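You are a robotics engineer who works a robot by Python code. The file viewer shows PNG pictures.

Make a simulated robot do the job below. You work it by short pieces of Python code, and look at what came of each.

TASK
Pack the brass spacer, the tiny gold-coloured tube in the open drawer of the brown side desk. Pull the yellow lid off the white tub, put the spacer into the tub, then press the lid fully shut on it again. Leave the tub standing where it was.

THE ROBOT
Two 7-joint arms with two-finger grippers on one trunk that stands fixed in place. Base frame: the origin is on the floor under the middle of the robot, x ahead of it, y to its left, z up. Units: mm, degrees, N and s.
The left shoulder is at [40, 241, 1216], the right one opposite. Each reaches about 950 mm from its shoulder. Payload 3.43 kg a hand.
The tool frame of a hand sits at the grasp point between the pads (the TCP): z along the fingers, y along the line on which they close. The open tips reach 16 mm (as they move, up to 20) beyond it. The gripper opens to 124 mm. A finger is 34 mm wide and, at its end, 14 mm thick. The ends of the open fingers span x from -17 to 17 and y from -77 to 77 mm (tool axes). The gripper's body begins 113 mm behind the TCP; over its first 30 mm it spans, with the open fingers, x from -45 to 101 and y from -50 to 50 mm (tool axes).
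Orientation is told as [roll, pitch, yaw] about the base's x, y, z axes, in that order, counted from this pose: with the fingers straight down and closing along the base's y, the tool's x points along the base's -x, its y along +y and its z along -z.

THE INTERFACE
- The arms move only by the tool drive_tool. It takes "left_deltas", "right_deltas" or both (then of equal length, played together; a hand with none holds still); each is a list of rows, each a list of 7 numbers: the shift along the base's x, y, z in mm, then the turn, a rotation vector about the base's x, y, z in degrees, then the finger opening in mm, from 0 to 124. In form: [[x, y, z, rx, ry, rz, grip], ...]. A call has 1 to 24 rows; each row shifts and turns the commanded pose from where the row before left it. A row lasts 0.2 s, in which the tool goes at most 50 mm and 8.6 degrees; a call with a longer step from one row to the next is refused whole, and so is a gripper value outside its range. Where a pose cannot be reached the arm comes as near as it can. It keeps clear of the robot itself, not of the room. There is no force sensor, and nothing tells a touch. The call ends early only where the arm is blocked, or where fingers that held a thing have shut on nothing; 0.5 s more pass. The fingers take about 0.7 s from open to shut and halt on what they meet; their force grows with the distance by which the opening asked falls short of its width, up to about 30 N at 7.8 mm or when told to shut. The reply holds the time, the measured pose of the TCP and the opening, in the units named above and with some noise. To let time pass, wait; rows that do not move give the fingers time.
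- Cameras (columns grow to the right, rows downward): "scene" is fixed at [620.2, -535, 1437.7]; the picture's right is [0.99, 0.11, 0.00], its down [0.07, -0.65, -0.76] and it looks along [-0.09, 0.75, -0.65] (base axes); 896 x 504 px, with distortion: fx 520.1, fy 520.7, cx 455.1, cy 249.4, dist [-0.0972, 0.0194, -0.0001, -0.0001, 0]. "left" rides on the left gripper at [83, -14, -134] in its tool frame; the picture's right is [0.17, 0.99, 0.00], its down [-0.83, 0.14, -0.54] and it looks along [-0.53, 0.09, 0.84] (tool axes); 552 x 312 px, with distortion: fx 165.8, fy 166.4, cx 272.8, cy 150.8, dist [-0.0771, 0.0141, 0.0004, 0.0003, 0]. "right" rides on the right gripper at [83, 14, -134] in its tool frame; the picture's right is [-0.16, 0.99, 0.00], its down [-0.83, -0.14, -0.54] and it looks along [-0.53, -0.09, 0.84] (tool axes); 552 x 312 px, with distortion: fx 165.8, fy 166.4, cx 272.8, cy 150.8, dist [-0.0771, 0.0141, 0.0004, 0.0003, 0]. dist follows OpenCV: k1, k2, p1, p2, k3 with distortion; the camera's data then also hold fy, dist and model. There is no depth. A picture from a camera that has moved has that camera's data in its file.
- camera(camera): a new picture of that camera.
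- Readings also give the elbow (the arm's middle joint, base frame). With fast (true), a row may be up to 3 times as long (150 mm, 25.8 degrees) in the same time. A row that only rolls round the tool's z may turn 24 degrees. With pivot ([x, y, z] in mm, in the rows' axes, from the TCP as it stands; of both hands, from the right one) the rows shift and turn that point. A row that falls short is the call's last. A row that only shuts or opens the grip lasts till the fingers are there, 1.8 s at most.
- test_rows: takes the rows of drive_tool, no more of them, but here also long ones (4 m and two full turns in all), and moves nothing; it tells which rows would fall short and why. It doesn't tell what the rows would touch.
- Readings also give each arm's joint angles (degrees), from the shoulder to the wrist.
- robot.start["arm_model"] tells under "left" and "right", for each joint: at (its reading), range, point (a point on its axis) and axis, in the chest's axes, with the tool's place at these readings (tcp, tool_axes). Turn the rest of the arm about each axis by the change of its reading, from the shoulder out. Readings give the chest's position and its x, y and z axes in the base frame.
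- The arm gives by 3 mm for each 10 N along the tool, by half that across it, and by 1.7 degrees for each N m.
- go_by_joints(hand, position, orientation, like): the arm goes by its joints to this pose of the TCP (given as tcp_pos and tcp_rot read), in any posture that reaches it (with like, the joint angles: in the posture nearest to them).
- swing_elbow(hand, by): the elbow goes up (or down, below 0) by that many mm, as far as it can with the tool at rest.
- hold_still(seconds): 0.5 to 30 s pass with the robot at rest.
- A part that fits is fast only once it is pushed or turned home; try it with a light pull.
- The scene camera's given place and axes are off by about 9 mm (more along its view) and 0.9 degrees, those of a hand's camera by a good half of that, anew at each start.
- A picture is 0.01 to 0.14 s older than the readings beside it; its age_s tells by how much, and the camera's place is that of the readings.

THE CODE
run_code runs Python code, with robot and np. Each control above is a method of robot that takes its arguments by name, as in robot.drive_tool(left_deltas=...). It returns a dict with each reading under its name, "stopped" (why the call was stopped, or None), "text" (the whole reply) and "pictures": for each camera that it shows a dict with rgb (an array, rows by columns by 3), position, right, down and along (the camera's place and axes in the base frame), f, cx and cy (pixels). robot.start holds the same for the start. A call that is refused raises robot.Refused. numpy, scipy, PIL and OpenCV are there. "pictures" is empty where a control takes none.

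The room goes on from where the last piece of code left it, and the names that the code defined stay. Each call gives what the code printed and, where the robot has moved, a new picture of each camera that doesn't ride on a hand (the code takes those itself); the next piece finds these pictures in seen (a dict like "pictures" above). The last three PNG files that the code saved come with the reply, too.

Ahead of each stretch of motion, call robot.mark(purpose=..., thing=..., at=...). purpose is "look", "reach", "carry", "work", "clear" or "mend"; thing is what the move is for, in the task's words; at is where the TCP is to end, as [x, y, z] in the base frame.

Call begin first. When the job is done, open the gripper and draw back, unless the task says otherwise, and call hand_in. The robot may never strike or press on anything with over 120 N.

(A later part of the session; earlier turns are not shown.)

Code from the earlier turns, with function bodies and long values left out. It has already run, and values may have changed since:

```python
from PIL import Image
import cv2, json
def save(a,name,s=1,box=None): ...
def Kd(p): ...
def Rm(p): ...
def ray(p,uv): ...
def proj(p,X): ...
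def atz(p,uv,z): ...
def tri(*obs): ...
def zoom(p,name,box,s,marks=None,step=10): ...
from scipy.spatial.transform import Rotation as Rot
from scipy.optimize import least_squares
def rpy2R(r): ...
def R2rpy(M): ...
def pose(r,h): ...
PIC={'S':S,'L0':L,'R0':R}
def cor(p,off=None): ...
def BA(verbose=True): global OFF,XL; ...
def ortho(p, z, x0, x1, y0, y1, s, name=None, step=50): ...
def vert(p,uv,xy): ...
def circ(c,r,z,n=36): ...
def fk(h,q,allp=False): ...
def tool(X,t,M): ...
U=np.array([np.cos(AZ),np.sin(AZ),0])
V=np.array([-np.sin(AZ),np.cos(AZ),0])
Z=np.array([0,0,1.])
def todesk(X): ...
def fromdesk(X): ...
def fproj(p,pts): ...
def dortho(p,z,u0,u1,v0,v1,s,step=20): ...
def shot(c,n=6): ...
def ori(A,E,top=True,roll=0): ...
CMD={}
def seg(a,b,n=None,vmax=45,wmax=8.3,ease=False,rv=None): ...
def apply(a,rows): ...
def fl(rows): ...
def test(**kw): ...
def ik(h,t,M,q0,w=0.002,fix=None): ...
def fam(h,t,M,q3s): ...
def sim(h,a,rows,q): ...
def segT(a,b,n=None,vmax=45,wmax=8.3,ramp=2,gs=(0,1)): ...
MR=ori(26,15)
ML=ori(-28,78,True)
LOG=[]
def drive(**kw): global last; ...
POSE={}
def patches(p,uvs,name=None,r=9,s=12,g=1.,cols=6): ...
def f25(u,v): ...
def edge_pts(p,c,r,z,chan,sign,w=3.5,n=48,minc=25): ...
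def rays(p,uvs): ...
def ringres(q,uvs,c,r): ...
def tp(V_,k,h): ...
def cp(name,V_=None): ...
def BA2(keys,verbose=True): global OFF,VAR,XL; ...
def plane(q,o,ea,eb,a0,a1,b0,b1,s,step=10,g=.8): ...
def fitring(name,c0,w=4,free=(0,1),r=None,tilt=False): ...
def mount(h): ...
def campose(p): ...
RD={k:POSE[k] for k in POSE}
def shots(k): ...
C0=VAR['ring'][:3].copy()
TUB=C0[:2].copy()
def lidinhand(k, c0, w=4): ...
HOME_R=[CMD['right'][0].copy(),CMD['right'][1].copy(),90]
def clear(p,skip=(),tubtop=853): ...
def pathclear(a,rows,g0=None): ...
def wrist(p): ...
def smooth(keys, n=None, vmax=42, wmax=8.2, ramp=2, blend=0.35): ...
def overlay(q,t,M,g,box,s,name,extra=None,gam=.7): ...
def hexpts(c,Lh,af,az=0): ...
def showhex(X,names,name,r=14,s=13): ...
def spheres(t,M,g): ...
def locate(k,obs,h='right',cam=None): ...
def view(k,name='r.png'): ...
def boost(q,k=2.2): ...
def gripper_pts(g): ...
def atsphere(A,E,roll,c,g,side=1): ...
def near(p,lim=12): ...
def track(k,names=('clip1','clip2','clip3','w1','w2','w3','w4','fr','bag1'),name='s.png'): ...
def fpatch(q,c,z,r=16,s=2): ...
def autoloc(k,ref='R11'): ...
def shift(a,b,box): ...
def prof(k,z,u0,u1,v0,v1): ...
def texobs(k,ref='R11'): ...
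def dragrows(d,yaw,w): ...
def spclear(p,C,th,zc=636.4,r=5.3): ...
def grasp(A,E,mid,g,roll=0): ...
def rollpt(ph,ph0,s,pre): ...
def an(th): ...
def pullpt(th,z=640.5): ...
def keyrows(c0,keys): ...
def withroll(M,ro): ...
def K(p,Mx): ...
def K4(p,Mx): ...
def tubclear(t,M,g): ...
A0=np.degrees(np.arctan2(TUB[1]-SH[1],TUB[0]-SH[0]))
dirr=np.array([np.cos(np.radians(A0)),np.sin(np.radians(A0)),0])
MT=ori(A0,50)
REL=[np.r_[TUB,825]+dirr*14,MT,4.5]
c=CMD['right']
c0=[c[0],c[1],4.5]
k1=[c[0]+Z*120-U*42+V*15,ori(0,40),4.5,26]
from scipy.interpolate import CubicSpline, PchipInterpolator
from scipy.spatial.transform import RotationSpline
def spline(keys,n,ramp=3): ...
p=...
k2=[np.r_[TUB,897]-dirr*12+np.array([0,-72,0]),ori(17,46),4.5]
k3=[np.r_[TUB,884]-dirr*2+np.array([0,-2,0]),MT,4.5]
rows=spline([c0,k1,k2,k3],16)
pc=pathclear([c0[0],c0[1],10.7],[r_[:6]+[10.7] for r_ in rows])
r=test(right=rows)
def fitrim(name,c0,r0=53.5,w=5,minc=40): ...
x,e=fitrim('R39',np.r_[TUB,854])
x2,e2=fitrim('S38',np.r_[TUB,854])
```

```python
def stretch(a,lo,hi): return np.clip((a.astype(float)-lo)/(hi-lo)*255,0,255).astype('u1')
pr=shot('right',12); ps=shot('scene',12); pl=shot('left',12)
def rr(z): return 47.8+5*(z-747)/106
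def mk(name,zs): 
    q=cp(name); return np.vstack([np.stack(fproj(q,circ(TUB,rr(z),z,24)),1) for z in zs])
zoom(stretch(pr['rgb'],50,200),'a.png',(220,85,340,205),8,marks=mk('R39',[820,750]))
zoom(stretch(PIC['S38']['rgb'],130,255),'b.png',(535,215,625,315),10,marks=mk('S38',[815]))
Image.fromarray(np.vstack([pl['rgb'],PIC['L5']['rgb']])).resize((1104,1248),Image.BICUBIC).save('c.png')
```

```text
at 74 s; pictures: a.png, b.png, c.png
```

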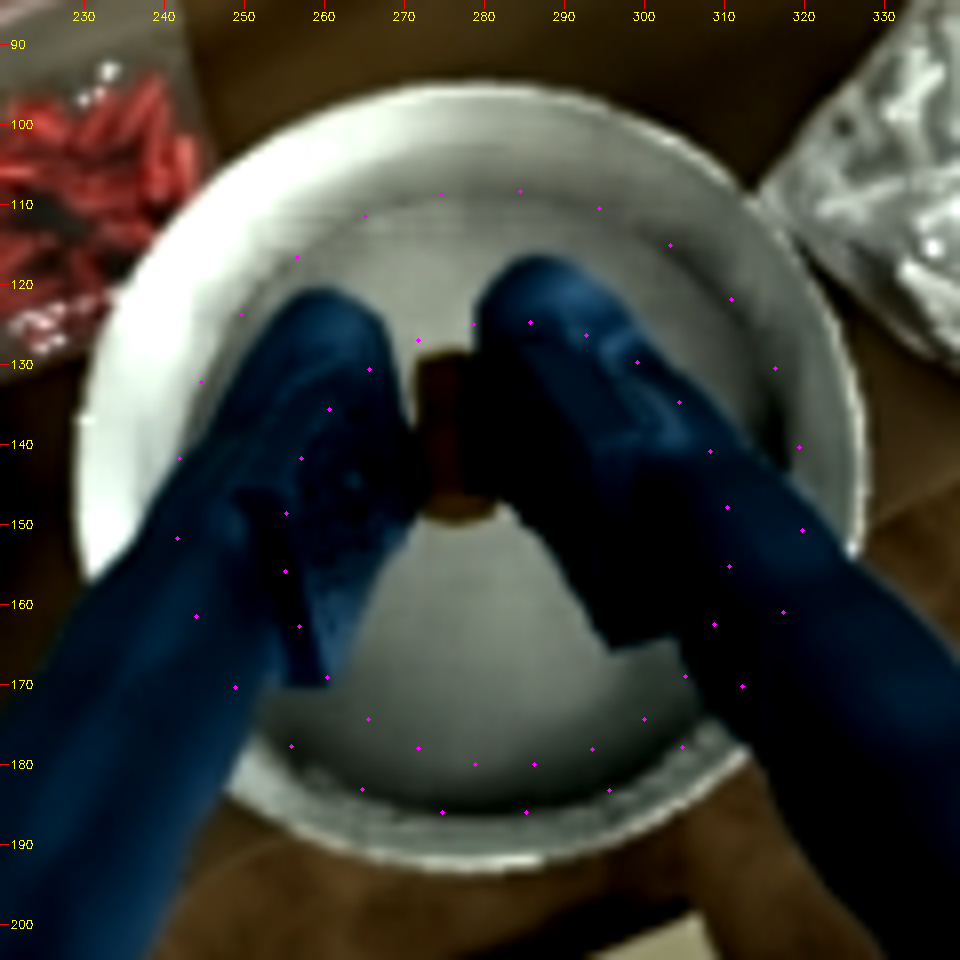

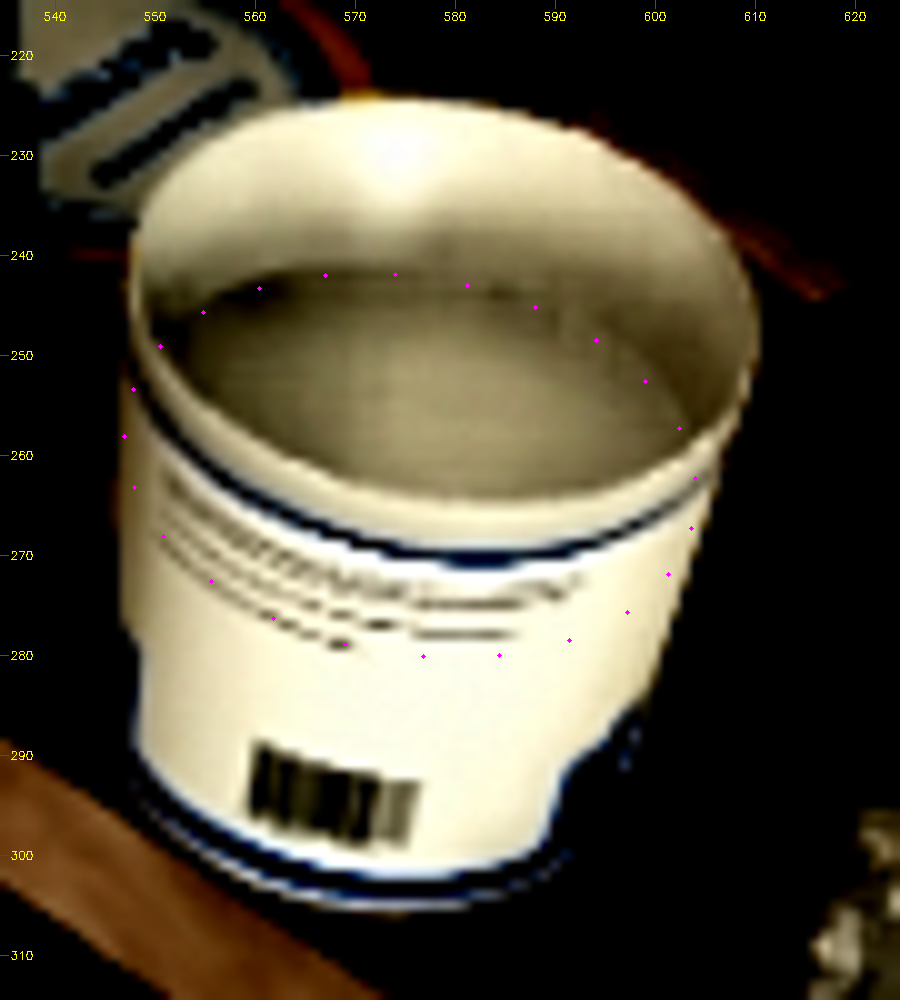

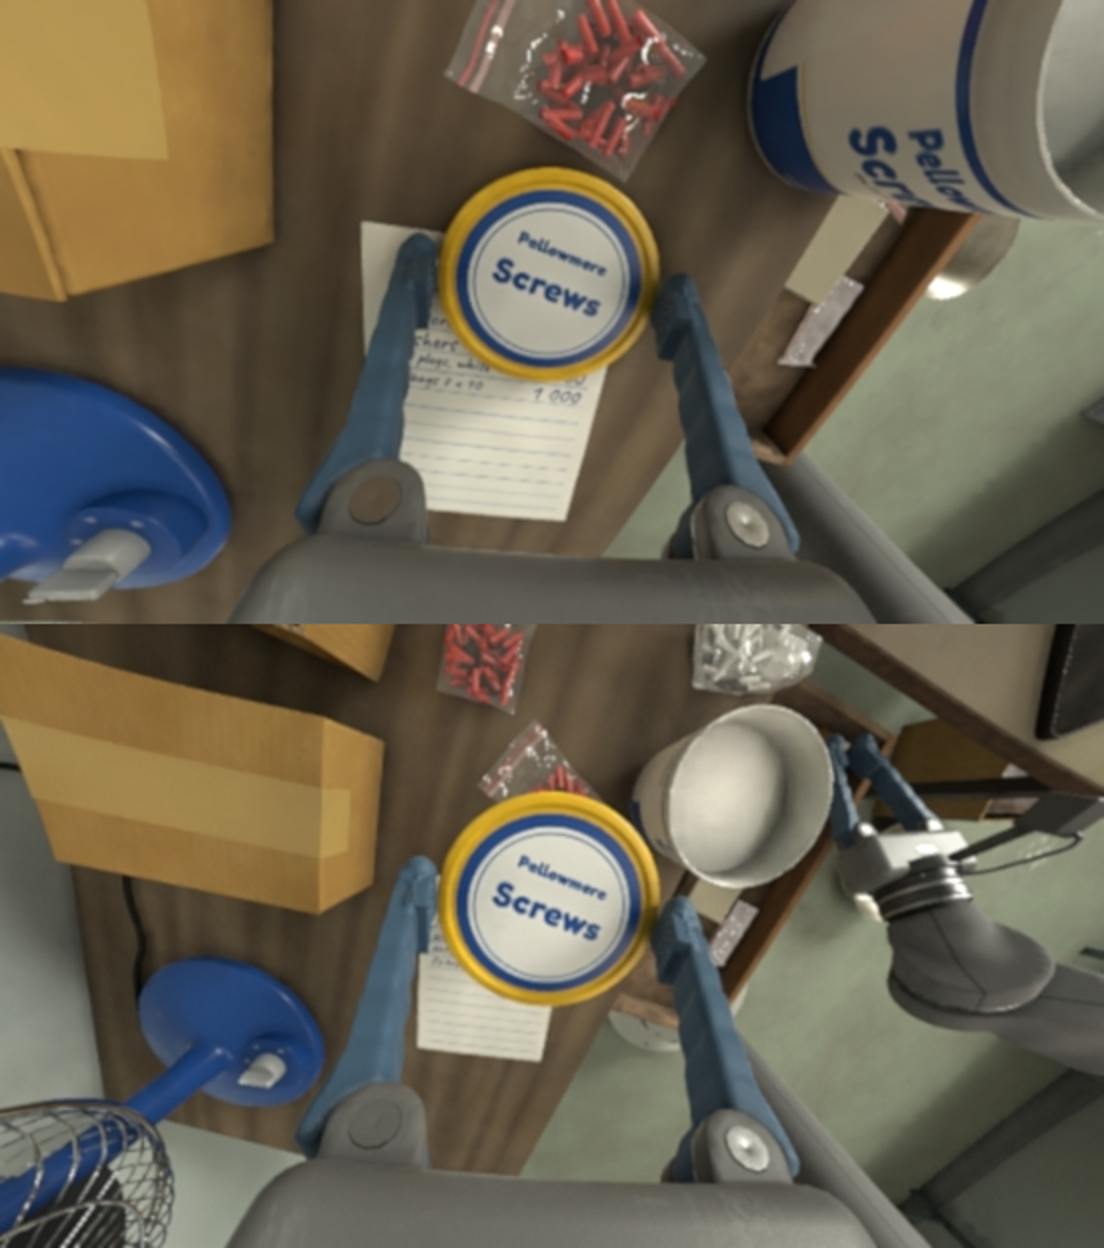

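```python
def unwrap(name,rgb=None):
    q=cp(name); a=np.radians(np.arange(0,360,.4)); zs=np.arange(860,790,-.25); A,Zz=np.meshgrid(a,zs); r=52.6-5*(854-Zz)/106
    X=np.stack([TUB[0]+r*np.cos(A),TUB[1]+r*np.sin(A),Zz],-1).reshape(-1,3); u,v=fproj(q,X)
    im=cv2.remap(q['rgb'] if rgb is None else rgb,u.reshape(A.shape).astype('f4'),v.reshape(A.shape).astype('f4'),cv2.INTER_CUBIC)
    im=stretch(im,60 if name[0]!='S' else 120,230 if name[0]!='S' else 255).copy()
    for z in range(800,860,10):
        for x in range(0,900,60): cv2.line(im,(x,int((860-z)*4)),(x+5,int((860-z)*4)),(255,0,0),1)
        cv2.putText(im,str(z),(8,int((860-z)*4)+4),0,.38,(255,255,0),1)
    return im
Image.fromarray(np.vstack([unwrap('R39',pr['rgb']),unwrap('S38'),unwrap('L5')])).save('a.png')
```

```text
at 74 s; pictures: a.png
```

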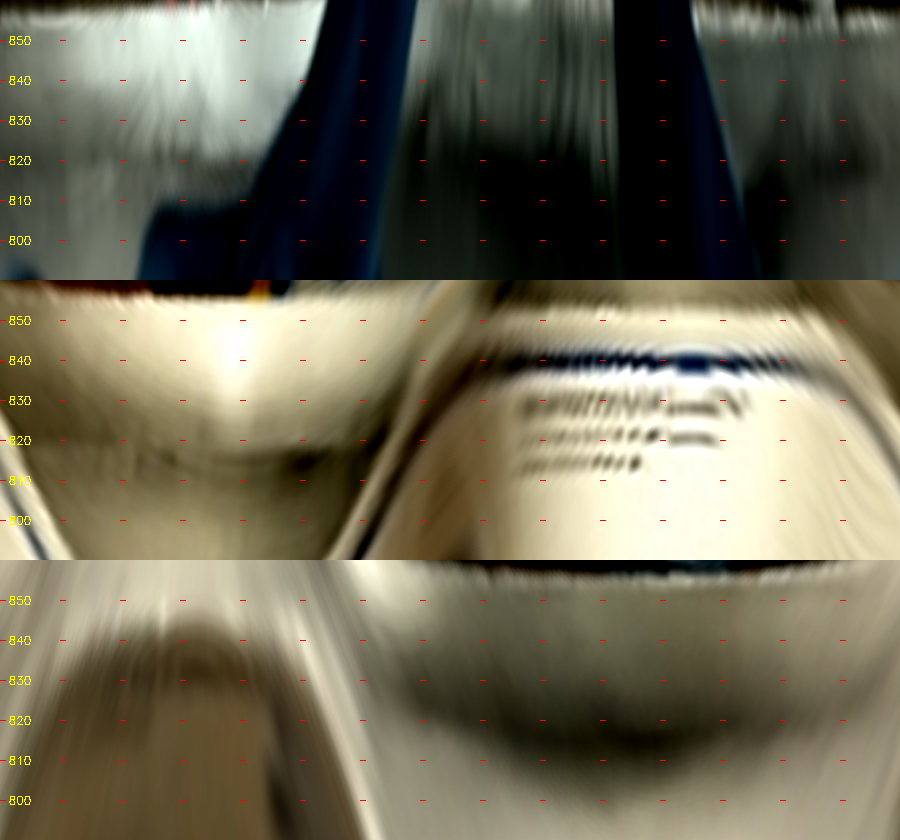

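```python
c=CMD['right']; c0=[c[0],c[1],4.5]
tgt=[c[0]-Z*35,c[1],4.5]
rows=segT(c0,tgt,n=4,ramp=2)+[[0,0,0,0,0,0,22]]
print(pathclear([c0[0],c0[1],22],[r_[:6]+[22] for r_ in rows])['tub'])
r=test(right=rows)
if 'every row' in r['text']:
    robot.mark(purpose='carry',thing='brass spacer',at=[float(x) for x in tgt[0]])
    drive(right=rows); print(last['chest position'])
    shots(40)
    zoom(PIC['R40'],'r40.png',(200,60,360,220),6)
    zoom(PIC['S40'],'s40.png',(510,180,650,320),7)
```

```text
(10.4, 'fin+1', 4)
every row is in reach
stopped None t 75.0
left [696.8 329.6 774.1] err [ 2.2  3.  -0.8] [-0.05 -0.31  0.02] grip 115.7 [60.6, 33.0, -63.4, 53.2, -136.8, 84.0, -36.6]
right [741.3 157.4 850.2] err [-1.4 -0.5  1.2] [ 0.27  0.15 -0.25] grip 22.0 [73.9, -7.7, -93.3, 43.5, 70.6, -49.0, -132.1]
[-0.3, 0.2, 1215.4]
left cam-derived [697.1 330.8 776.1] minus cmd [2.5 4.3 1.2] [-0.   -0.29  0.06]
right cam-derived [742.4 158.7 850.2] minus cmd [-0.3  0.7  1.2] [ 0.26  0.06 -0.24]
at 76 s; pictures: scene, r40.png, s40.png
```

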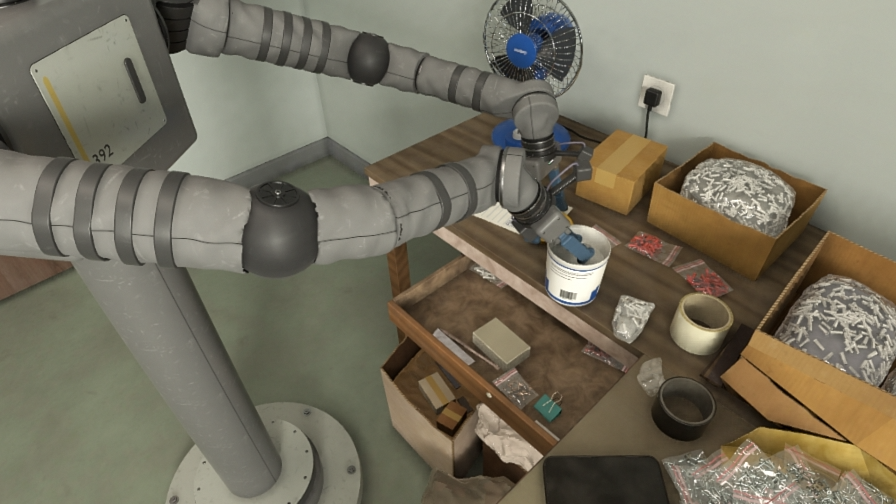

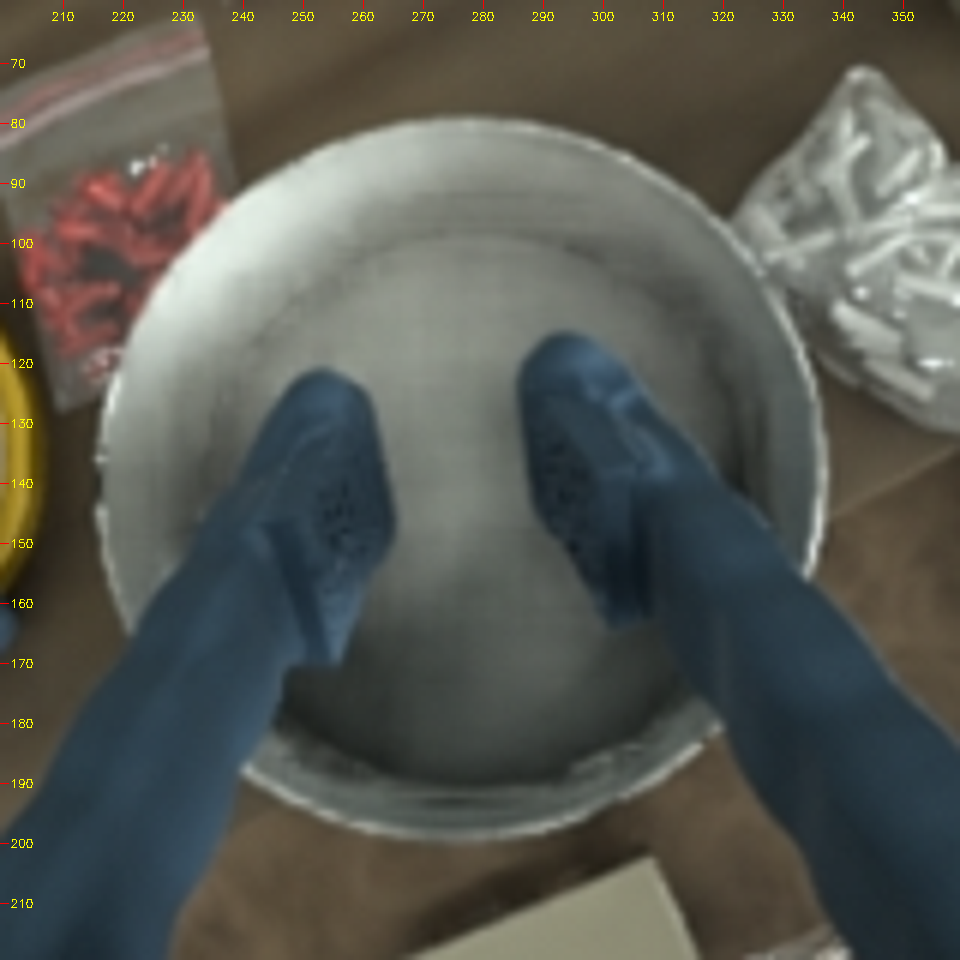

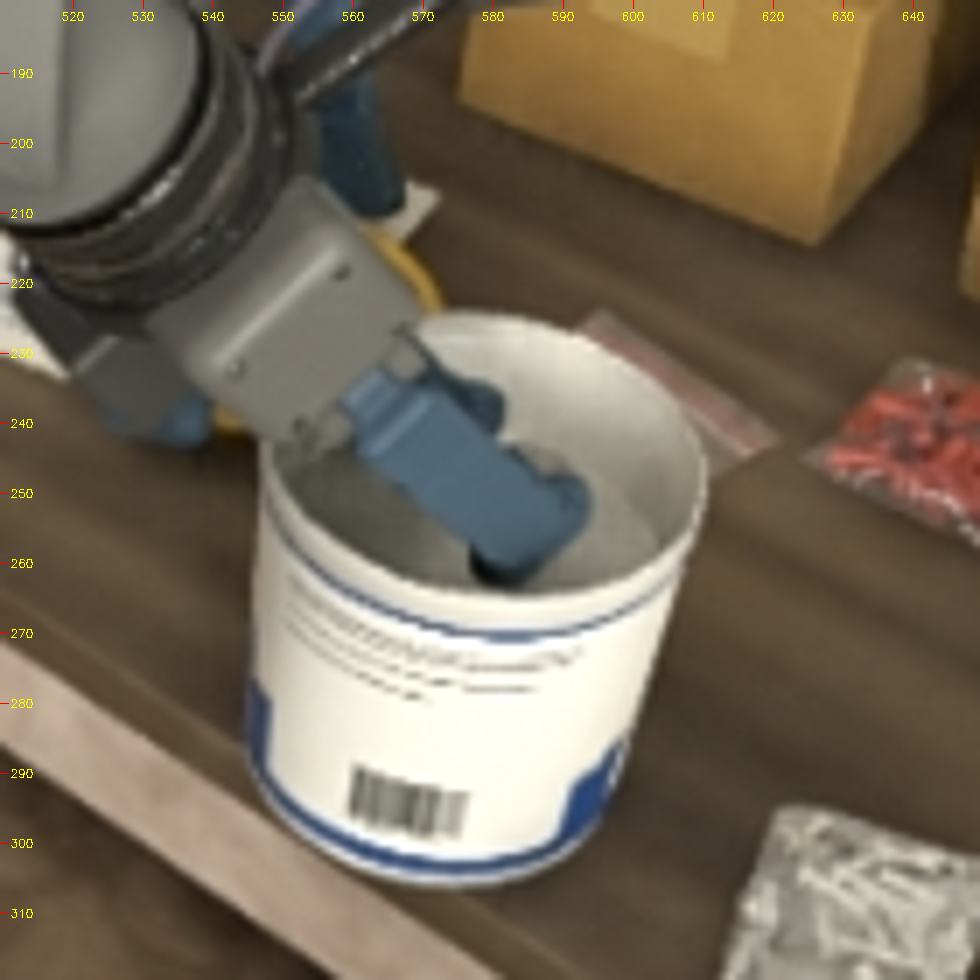

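```python
ps2=shot('scene',12); pr2=shot('right',12); pl2=shot('left',12)
def dif(a,b):
    a=a.astype(float); b=b.astype(float); b*=np.median(a/(b+1e-3),axis=(0,1)); return np.clip(128+3*(b-a),0,255).astype('u1')
Image.fromarray(dif(ps['rgb'],ps2['rgb'])).resize((1792,1008),Image.BICUBIC).save('a.png')
Image.fromarray(pr2['rgb']).resize((1656,936),Image.BICUBIC).save('b.png')
zoom(pl2,'c.png',(400,0,552,130),6)
```

```text
at 76 s; pictures: a.png, b.png, c.png
```

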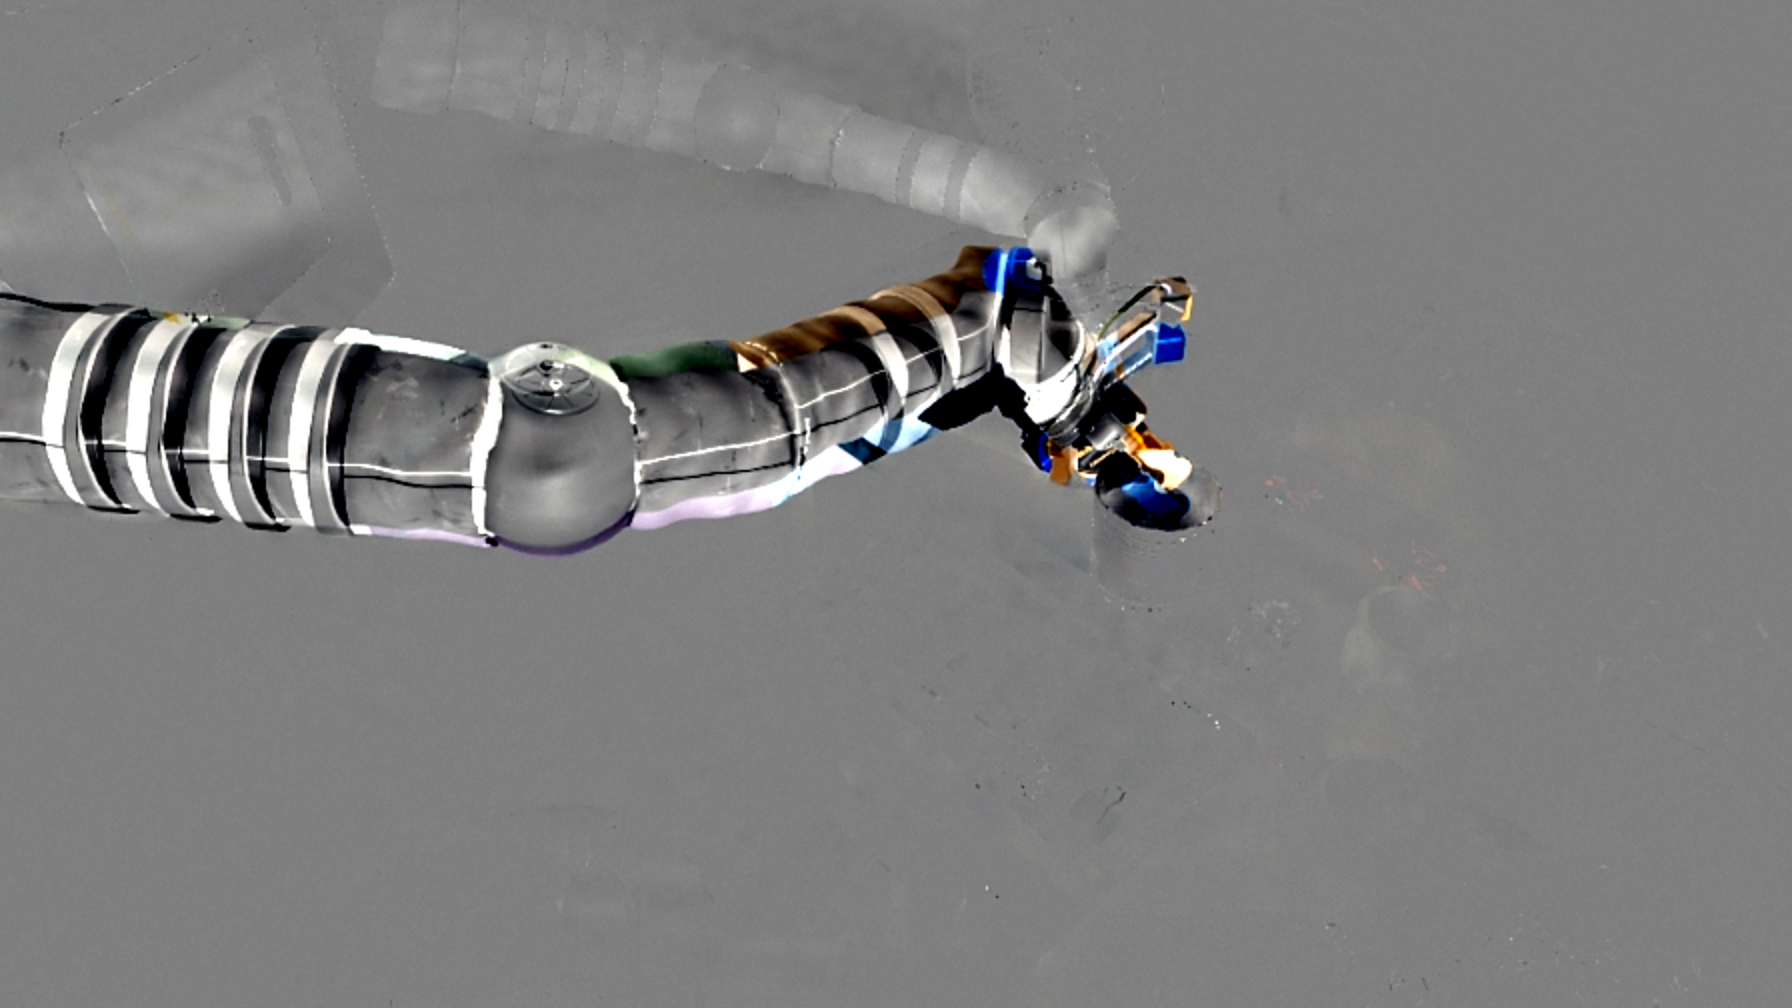

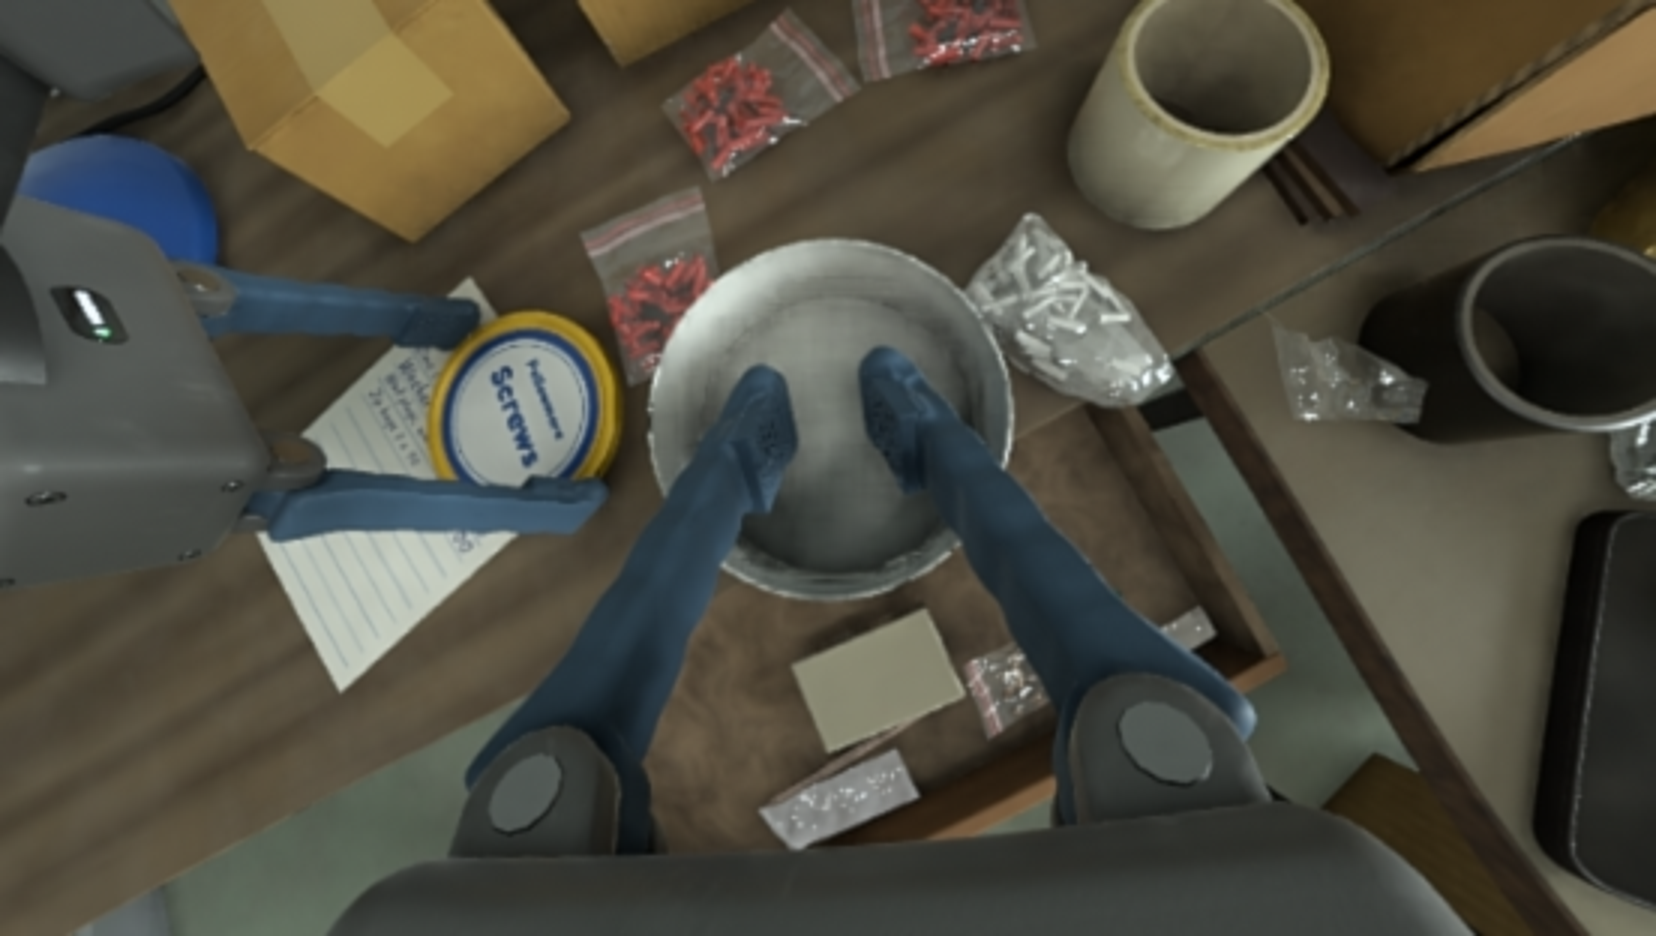

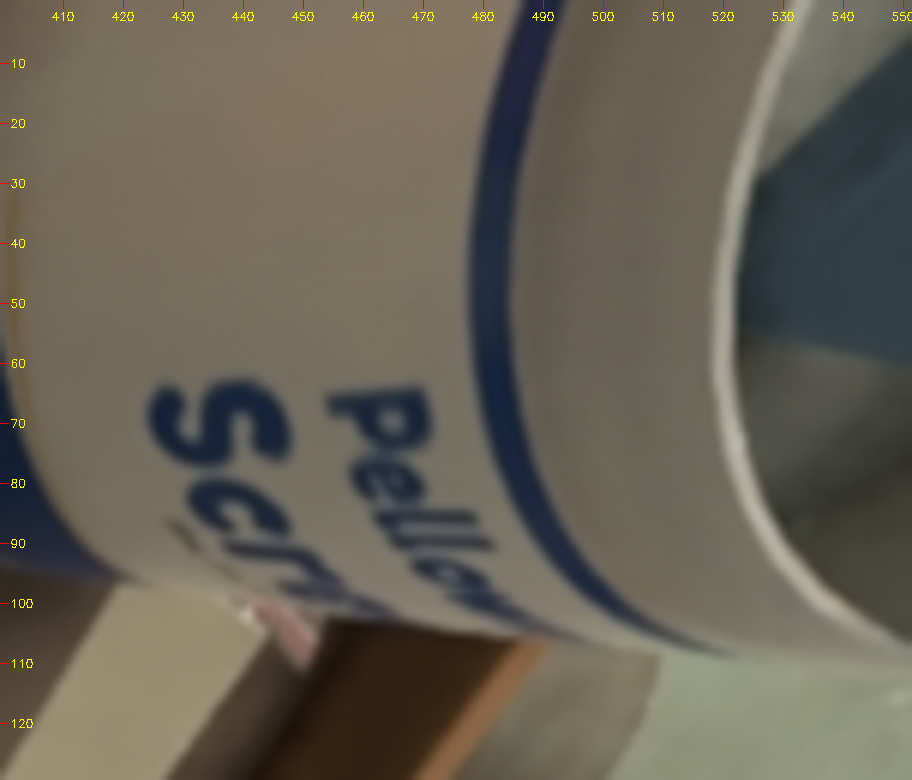

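```python
c=CMD['right']; c0=[c[0],c[1],22]
k1=[c[0]+Z*34-dirr*8,ori(29.3,48),26]
k2=[c[0]+Z*50-dirr*30,ori(28.5,42),85]
k3=[c[0]+Z*42-dirr*56,ori(27.5,34),124]
rowsR=spline([c0,k1,k2,k3],9,ramp=2)
print(np.round(rowsR,1)); pc=pathclear(c0,rowsR); print(pc['tub'])
for gl in (22,60,90,110): print(gl,pathclear(apply(c0,rowsR[:4])[:2]+[gl],[r_[:6]+[gl] for r_ in rowsR[4:]])['tub'])
l=CMD['left']; l0=[l[0],l[1],102]
rowsL=segT(l0,[np.array([710,312,895.]),ML,102],n=9,ramp=3); print(np.round(rowsL,1))
def handgap(pl_,pr_):
    a=np.vstack(list(gripper_pts(116).values())); a=a*[1,-1,1,1]; A=a[:,:3]@pl_[1].T+pl_[0]
    lid=circ(pl_[0],58,pl_[0][2]-18); A=np.vstack([A,lid]); ra=np.r_[a[:,3],np.full(len(lid),4)]
    b=np.vstack(list(gripper_pts(pr_[2]).values())); B=b[:,:3]@pr_[1].T+pr_[0]
    return round(float((np.linalg.norm(A[:,None]-B[None],axis=2)-ra[:,None]-b[None,:,3]).min()),1)
print([handgap(apply(l0,rowsL[:i]),apply(c0,rowsR[:i])) for i in range(10)])
r=test(left=rowsL,right=rowsR)
```

```text
[[ -0.3  -0.1   4.3   0.1  -0.2  -0.   22.1]
 [ -0.7  -0.4   8.6   0.1  -0.3  -0.1  22.5]
 [ -2.4  -1.4  12.5   0.3  -0.5  -0.1  24.2]
 [ -5.3  -3.   11.5   0.7  -1.2  -0.2  28.4]
 [ -8.5  -4.9   9.2   1.3  -2.3  -0.4  57.5]
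 [-10.2  -5.8   4.1   1.6  -3.   -0.4  87.9]
 [-10.6  -6.   -2.3   1.8  -3.3  -0.5 108. ]
 [ -7.1  -4.   -3.7   1.2  -2.2  -0.3 119.2]
 [ -3.6  -2.   -2.1   0.6  -1.1  -0.2 124. ]]
(11.1, 'fin+1', 1)
22 (15.0, 'tip-1', 5)
60 (14.4, 'tip+1', 1)
90 (11.3, 'tip-1', 1)
110 (14.1, 'tip-1', 1)
[[  0.6  -0.6   5.    0.    0.    0.  102. ]
 [  1.3  -1.2  10.    0.    0.    0.  102. ]
 [  1.9  -1.8  15.    0.    0.    0.  102. ]
 [  2.6  -2.4  20.    0.    0.    0.  102. ]
 [  2.6  -2.4  20.    0.    0.    0.  102. ]
 [  2.6  -2.4  20.    0.    0.    0.  102. ]
 [  1.9  -1.8  15.    0.    0.    0.  102. ]
 [  1.3  -1.2  10.    0.    0.    0.  102. ]
 [  0.6  -0.6   5.    0.    0.    0.  102. ]]
[107.5, 106.4, 104.1, 100.1, 92.5, 72.4, 53.2, 42.8, 38.6, 38.1]
every row is in reach
at 76 s; pictures: scene
```

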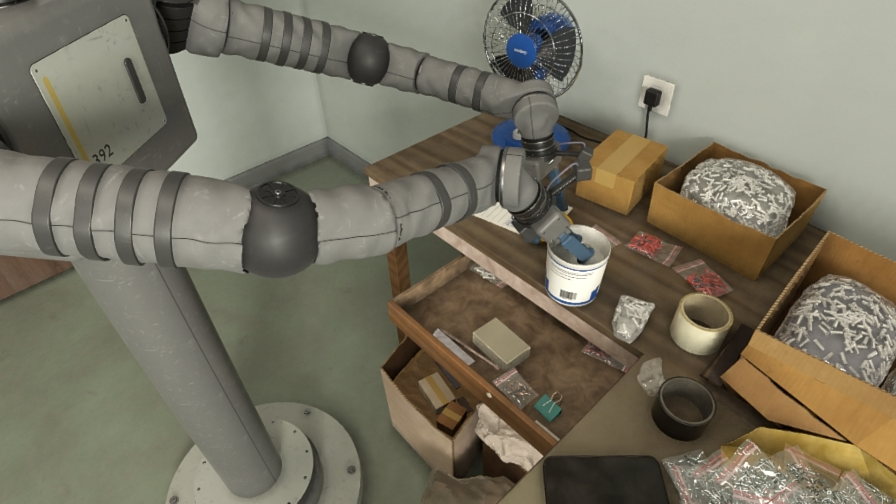

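```python
robot.mark(purpose='clear',thing='brass spacer',at=[float(x) for x in k3[0]])
drive(left=rowsL,right=rowsR); print(last['chest position'])
shots(41)
zoom(PIC['R41'],'r41.png',(190,60,370,220),6)
zoom(PIC['S41'],'s41.png',(500,140,660,320),6)
Image.fromarray(PIC['L41']['rgb']).resize((1656,936),Image.BICUBIC).save('l41.png')
t,M=POSE[41]['left']; lidinhand(41,t+M@np.array([-3.2,-.6,14.9]))
```

```text
stopped None t 77.9
left [709.6 314.6 893.9] err [-0.4  2.6 -1.1] [-0.01 -0.22  0.02] grip 115.7 [71.7, 35.3, -67.1, 59.9, -136.8, 96.6, -36.1]
right [691.9 128.9 892.7] err [-2.1 -1.3  1.7] [0.25 0.13 0.11] grip 123.9 [71.7, 8.9, -94.6, 79.2, 35.3, -55.1, -94.2]
[-0.3, 0.2, 1215.4]
left cam-derived [711.7 314.2 894.4] minus cmd [ 1.7  2.2 -0.6] [ 0.02 -0.32  0.11]
right cam-derived [693.4 131.9 892.5] minus cmd [-0.6  1.7  1.5] [0.37 0.07 0.03]
L41 centre [712.  314.8 879.1] tilt [-0.3 -0.3] in hand [-3.3 -0.6 14.9] n 48 0.06
at 78 s; pictures: scene, r41.png, s41.png, l41.png
```

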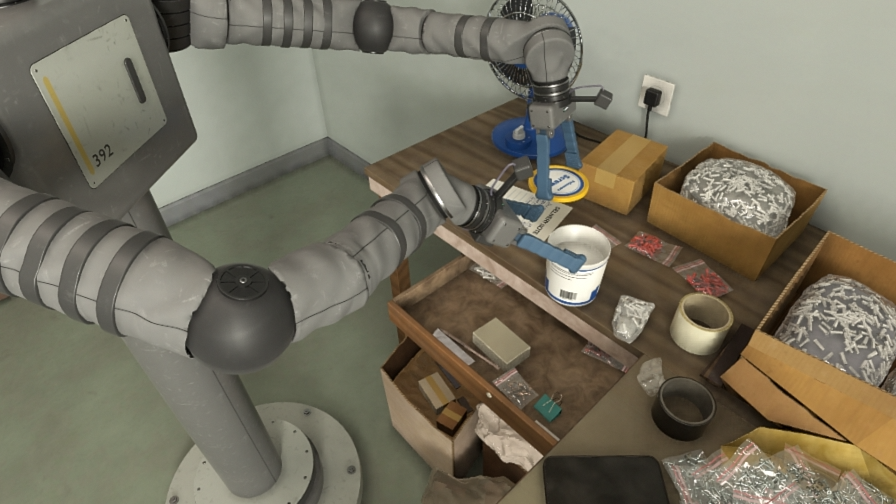

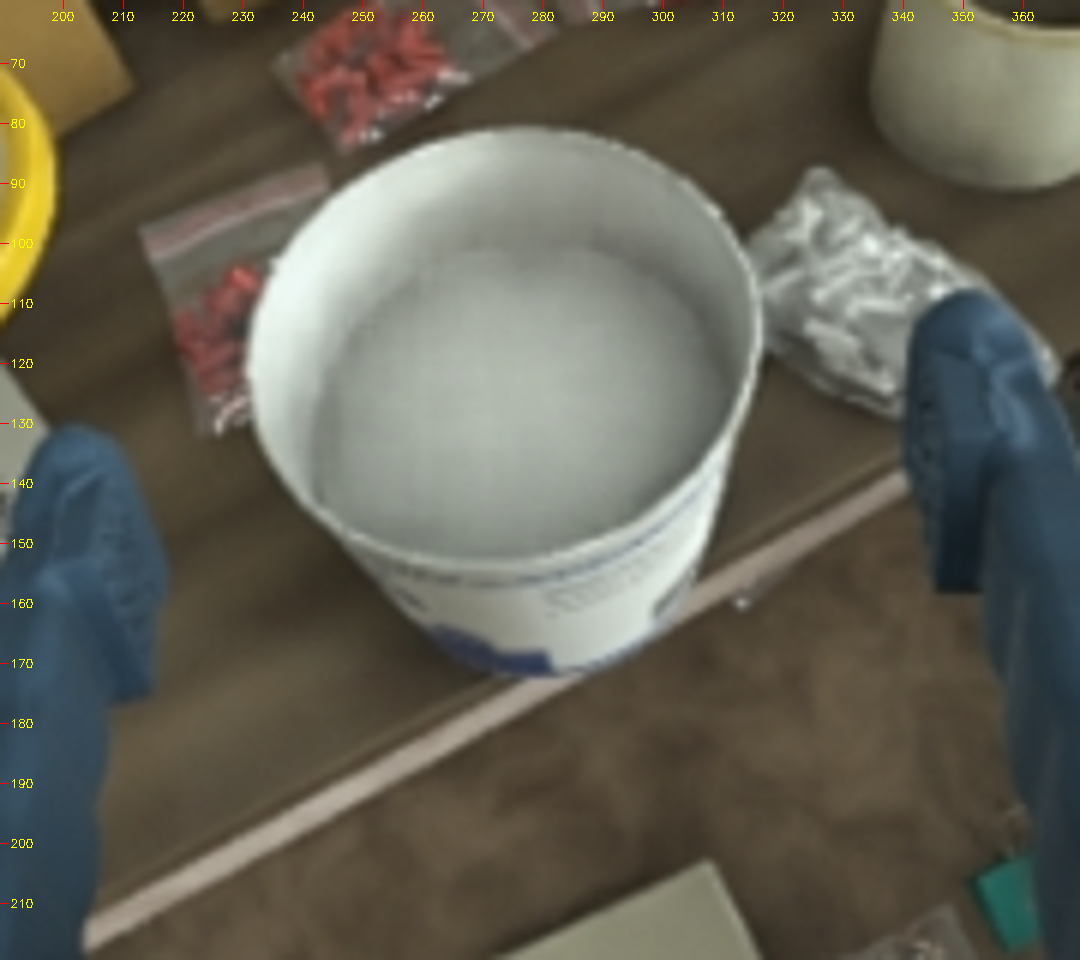

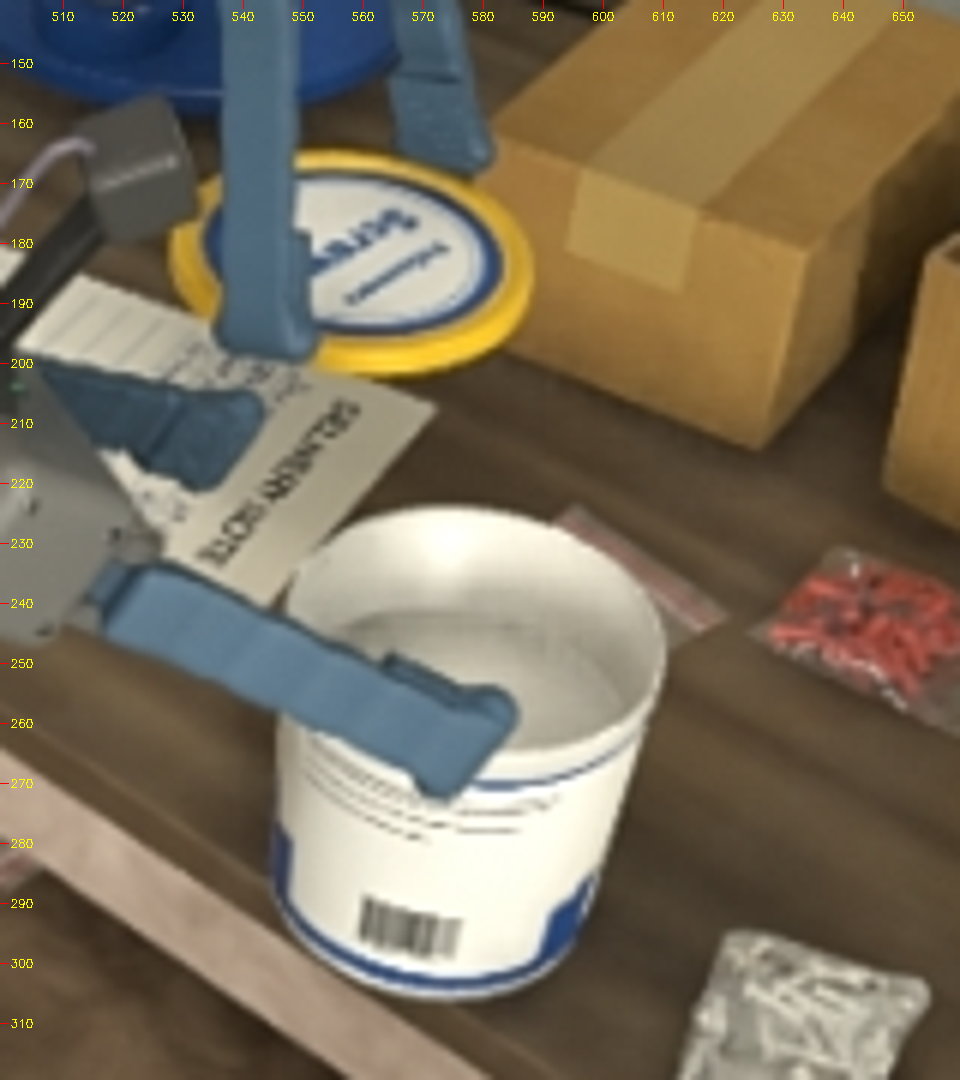

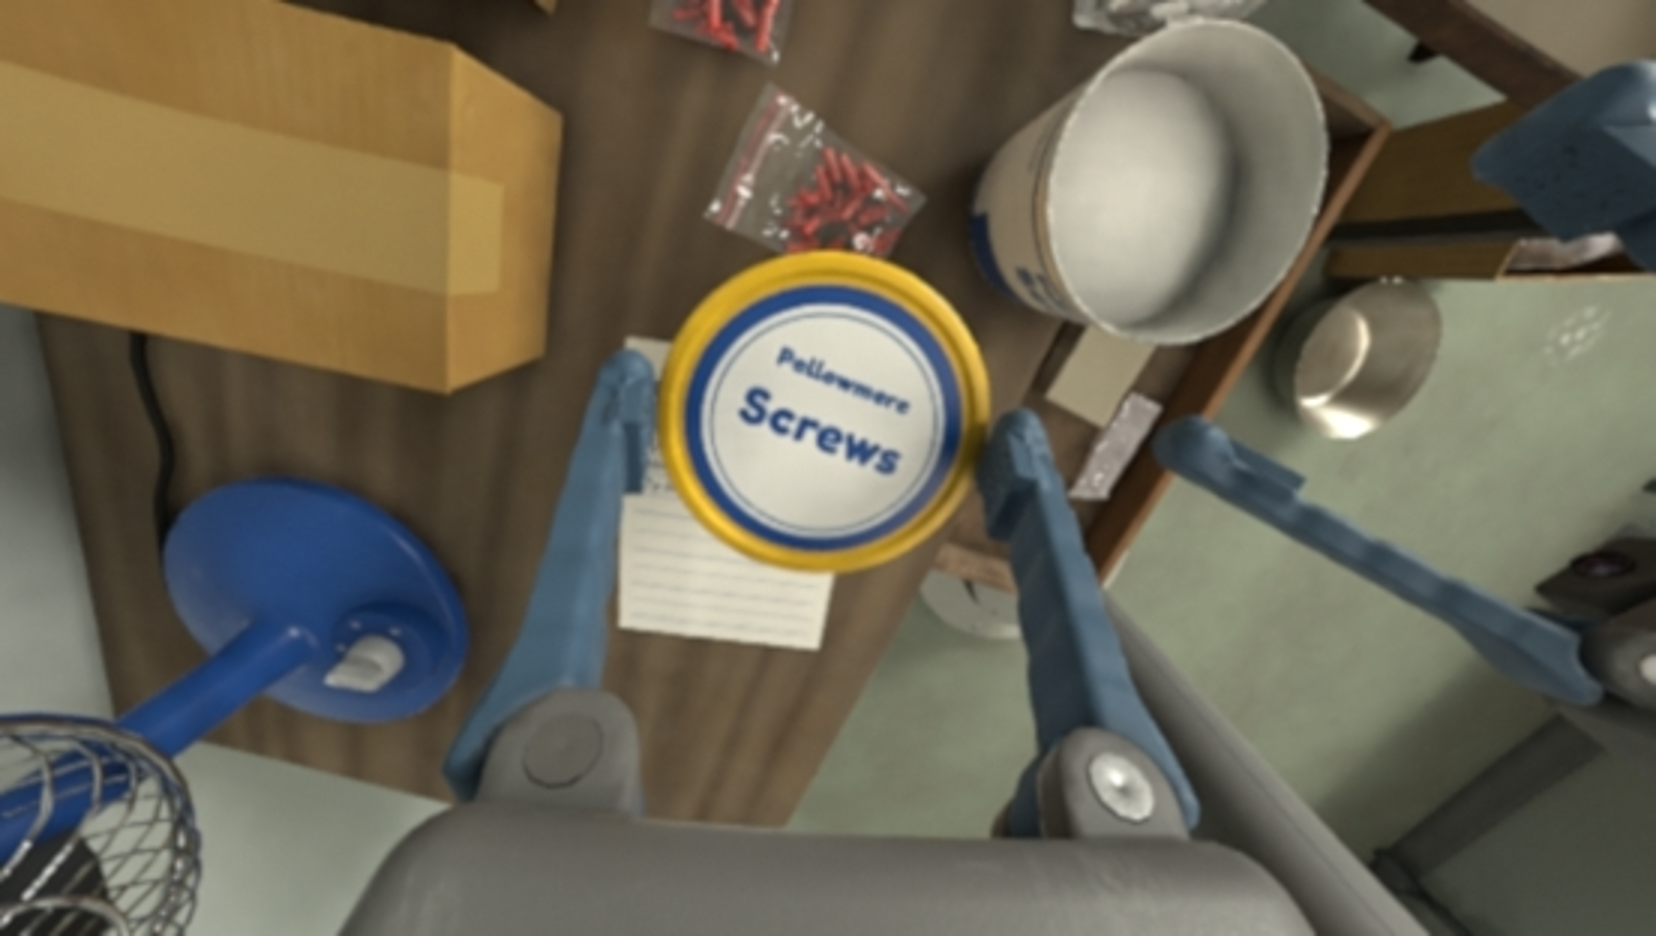

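```python
for n in ['S41','R41','L41','R40','S40','L5','S5']:
    try: fitrim(n,np.r_[TUB,854.5],r0=54.5)
    except Exception as e: print(n,e)
Image.fromarray(dif(ps['rgb'],PIC['S41']['rgb'])).resize((1792,1008),Image.BICUBIC).save('a.png')
def top(name,z=820): return plane(cp(name),np.r_[TUB,z],np.array([1.,0,0]),np.array([0,1.,0]),-60,60,-60,60,4,step=30,g=1)
Image.fromarray(np.hstack([top('R40'),top('R41'),top('L41')])).save('b.png')
for k in (2,3,4):
    t,M=POSE[k]['left']; lidinhand(k,C0+Z*(16 if k==4 else 0))
c=CMD['right']; c0=[c[0],c[1],124]
d26=np.array([np.cos(np.radians(26)),np.sin(np.radians(26)),0])
HR=[HOME_R[0].copy(),MR,124]
k1=[HR[0]-d26*48+Z*42,ori(26.5,23),124]
k2=[HR[0]-d26*22+Z*8,ori(26,17),124]
rowsR=spline([c0,k1,k2,HR],9,ramp=2); print(pathclear(c0,rowsR))
print([clear(apply(c0,rowsR[:i]))['tub'] for i in range(10)])
print([ (r_['right_grip_width'],r_['left_grip_width']) for r_ in LOG[:6]])
```

```text
S41 rim [744.92 160.34  54.92] 27 0.1
R41 rim [743.62 161.69  54.91] 34 0.15
L41 rim [746.2  160.27  55.14] 40 0.12
R40 rim [745.56 160.84  54.67] 23 0.08
S40 rim [743.52 159.25  56.46] 20 0.16
L5 rim [744.59 161.94  55.56] 48 0.11
S5 rim [744.9  160.03  55.2 ] 33 0.15
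L2 centre [744.5 160.7 856. ] tilt [-0.2 -0.3] in hand [0.3 2.4 0.3] n 45 0.05
L3 centre [744.3 160.8 856.5] tilt [-0.  -0.3] in hand [ 0.2 -0.5  0.2] n 46 0.04
L4 centre [744.5 161.  872.2] tilt [ 1.4 -1.2] in hand [ 0.1 -0.5  0.7] n 46 0.06
{'floor': (143.2, 'tip+1', 9), 'side': (144.6, 'tip+1', 9), 'front': (132.6, 'body', 9), 'table': (112.2, 'back+1', 9), 'desk': (27.2, 'tip+1', 9), 'gbox': (119.7, 'body', 9), 'bag': (0.5, 'tip+1', 9), 'clip0': (187.9, 'body', 9), 'clip1': (183.7, 'body', 9), 'clip2': (179.3, 'body', 9), 'clip3': (174.5, 'body', 9), 'wire': (159.5, 'tip+1', 7), 'tub': (4.0, 'fin-1', 9)}
[(32.1, 'tip-1'), (29.0, 'tip-1'), (24.5, 'tip-1'), (19.1, 'tip-1'), (17.0, 'tip-1'), (14.4, 'tip-1'), (10.9, 'tip-1'), (8.1, 'tip-1'), (5.4, 'fin-1'), (4.0, 'fin-1')]
[(124.1, 123.7), (124.1, 123.7), (105.7, 119.9), (105.7, 119.9), (19.7, 115.7), (19.7, 115.7)]
at 78 s; pictures: a.png, b.png
```

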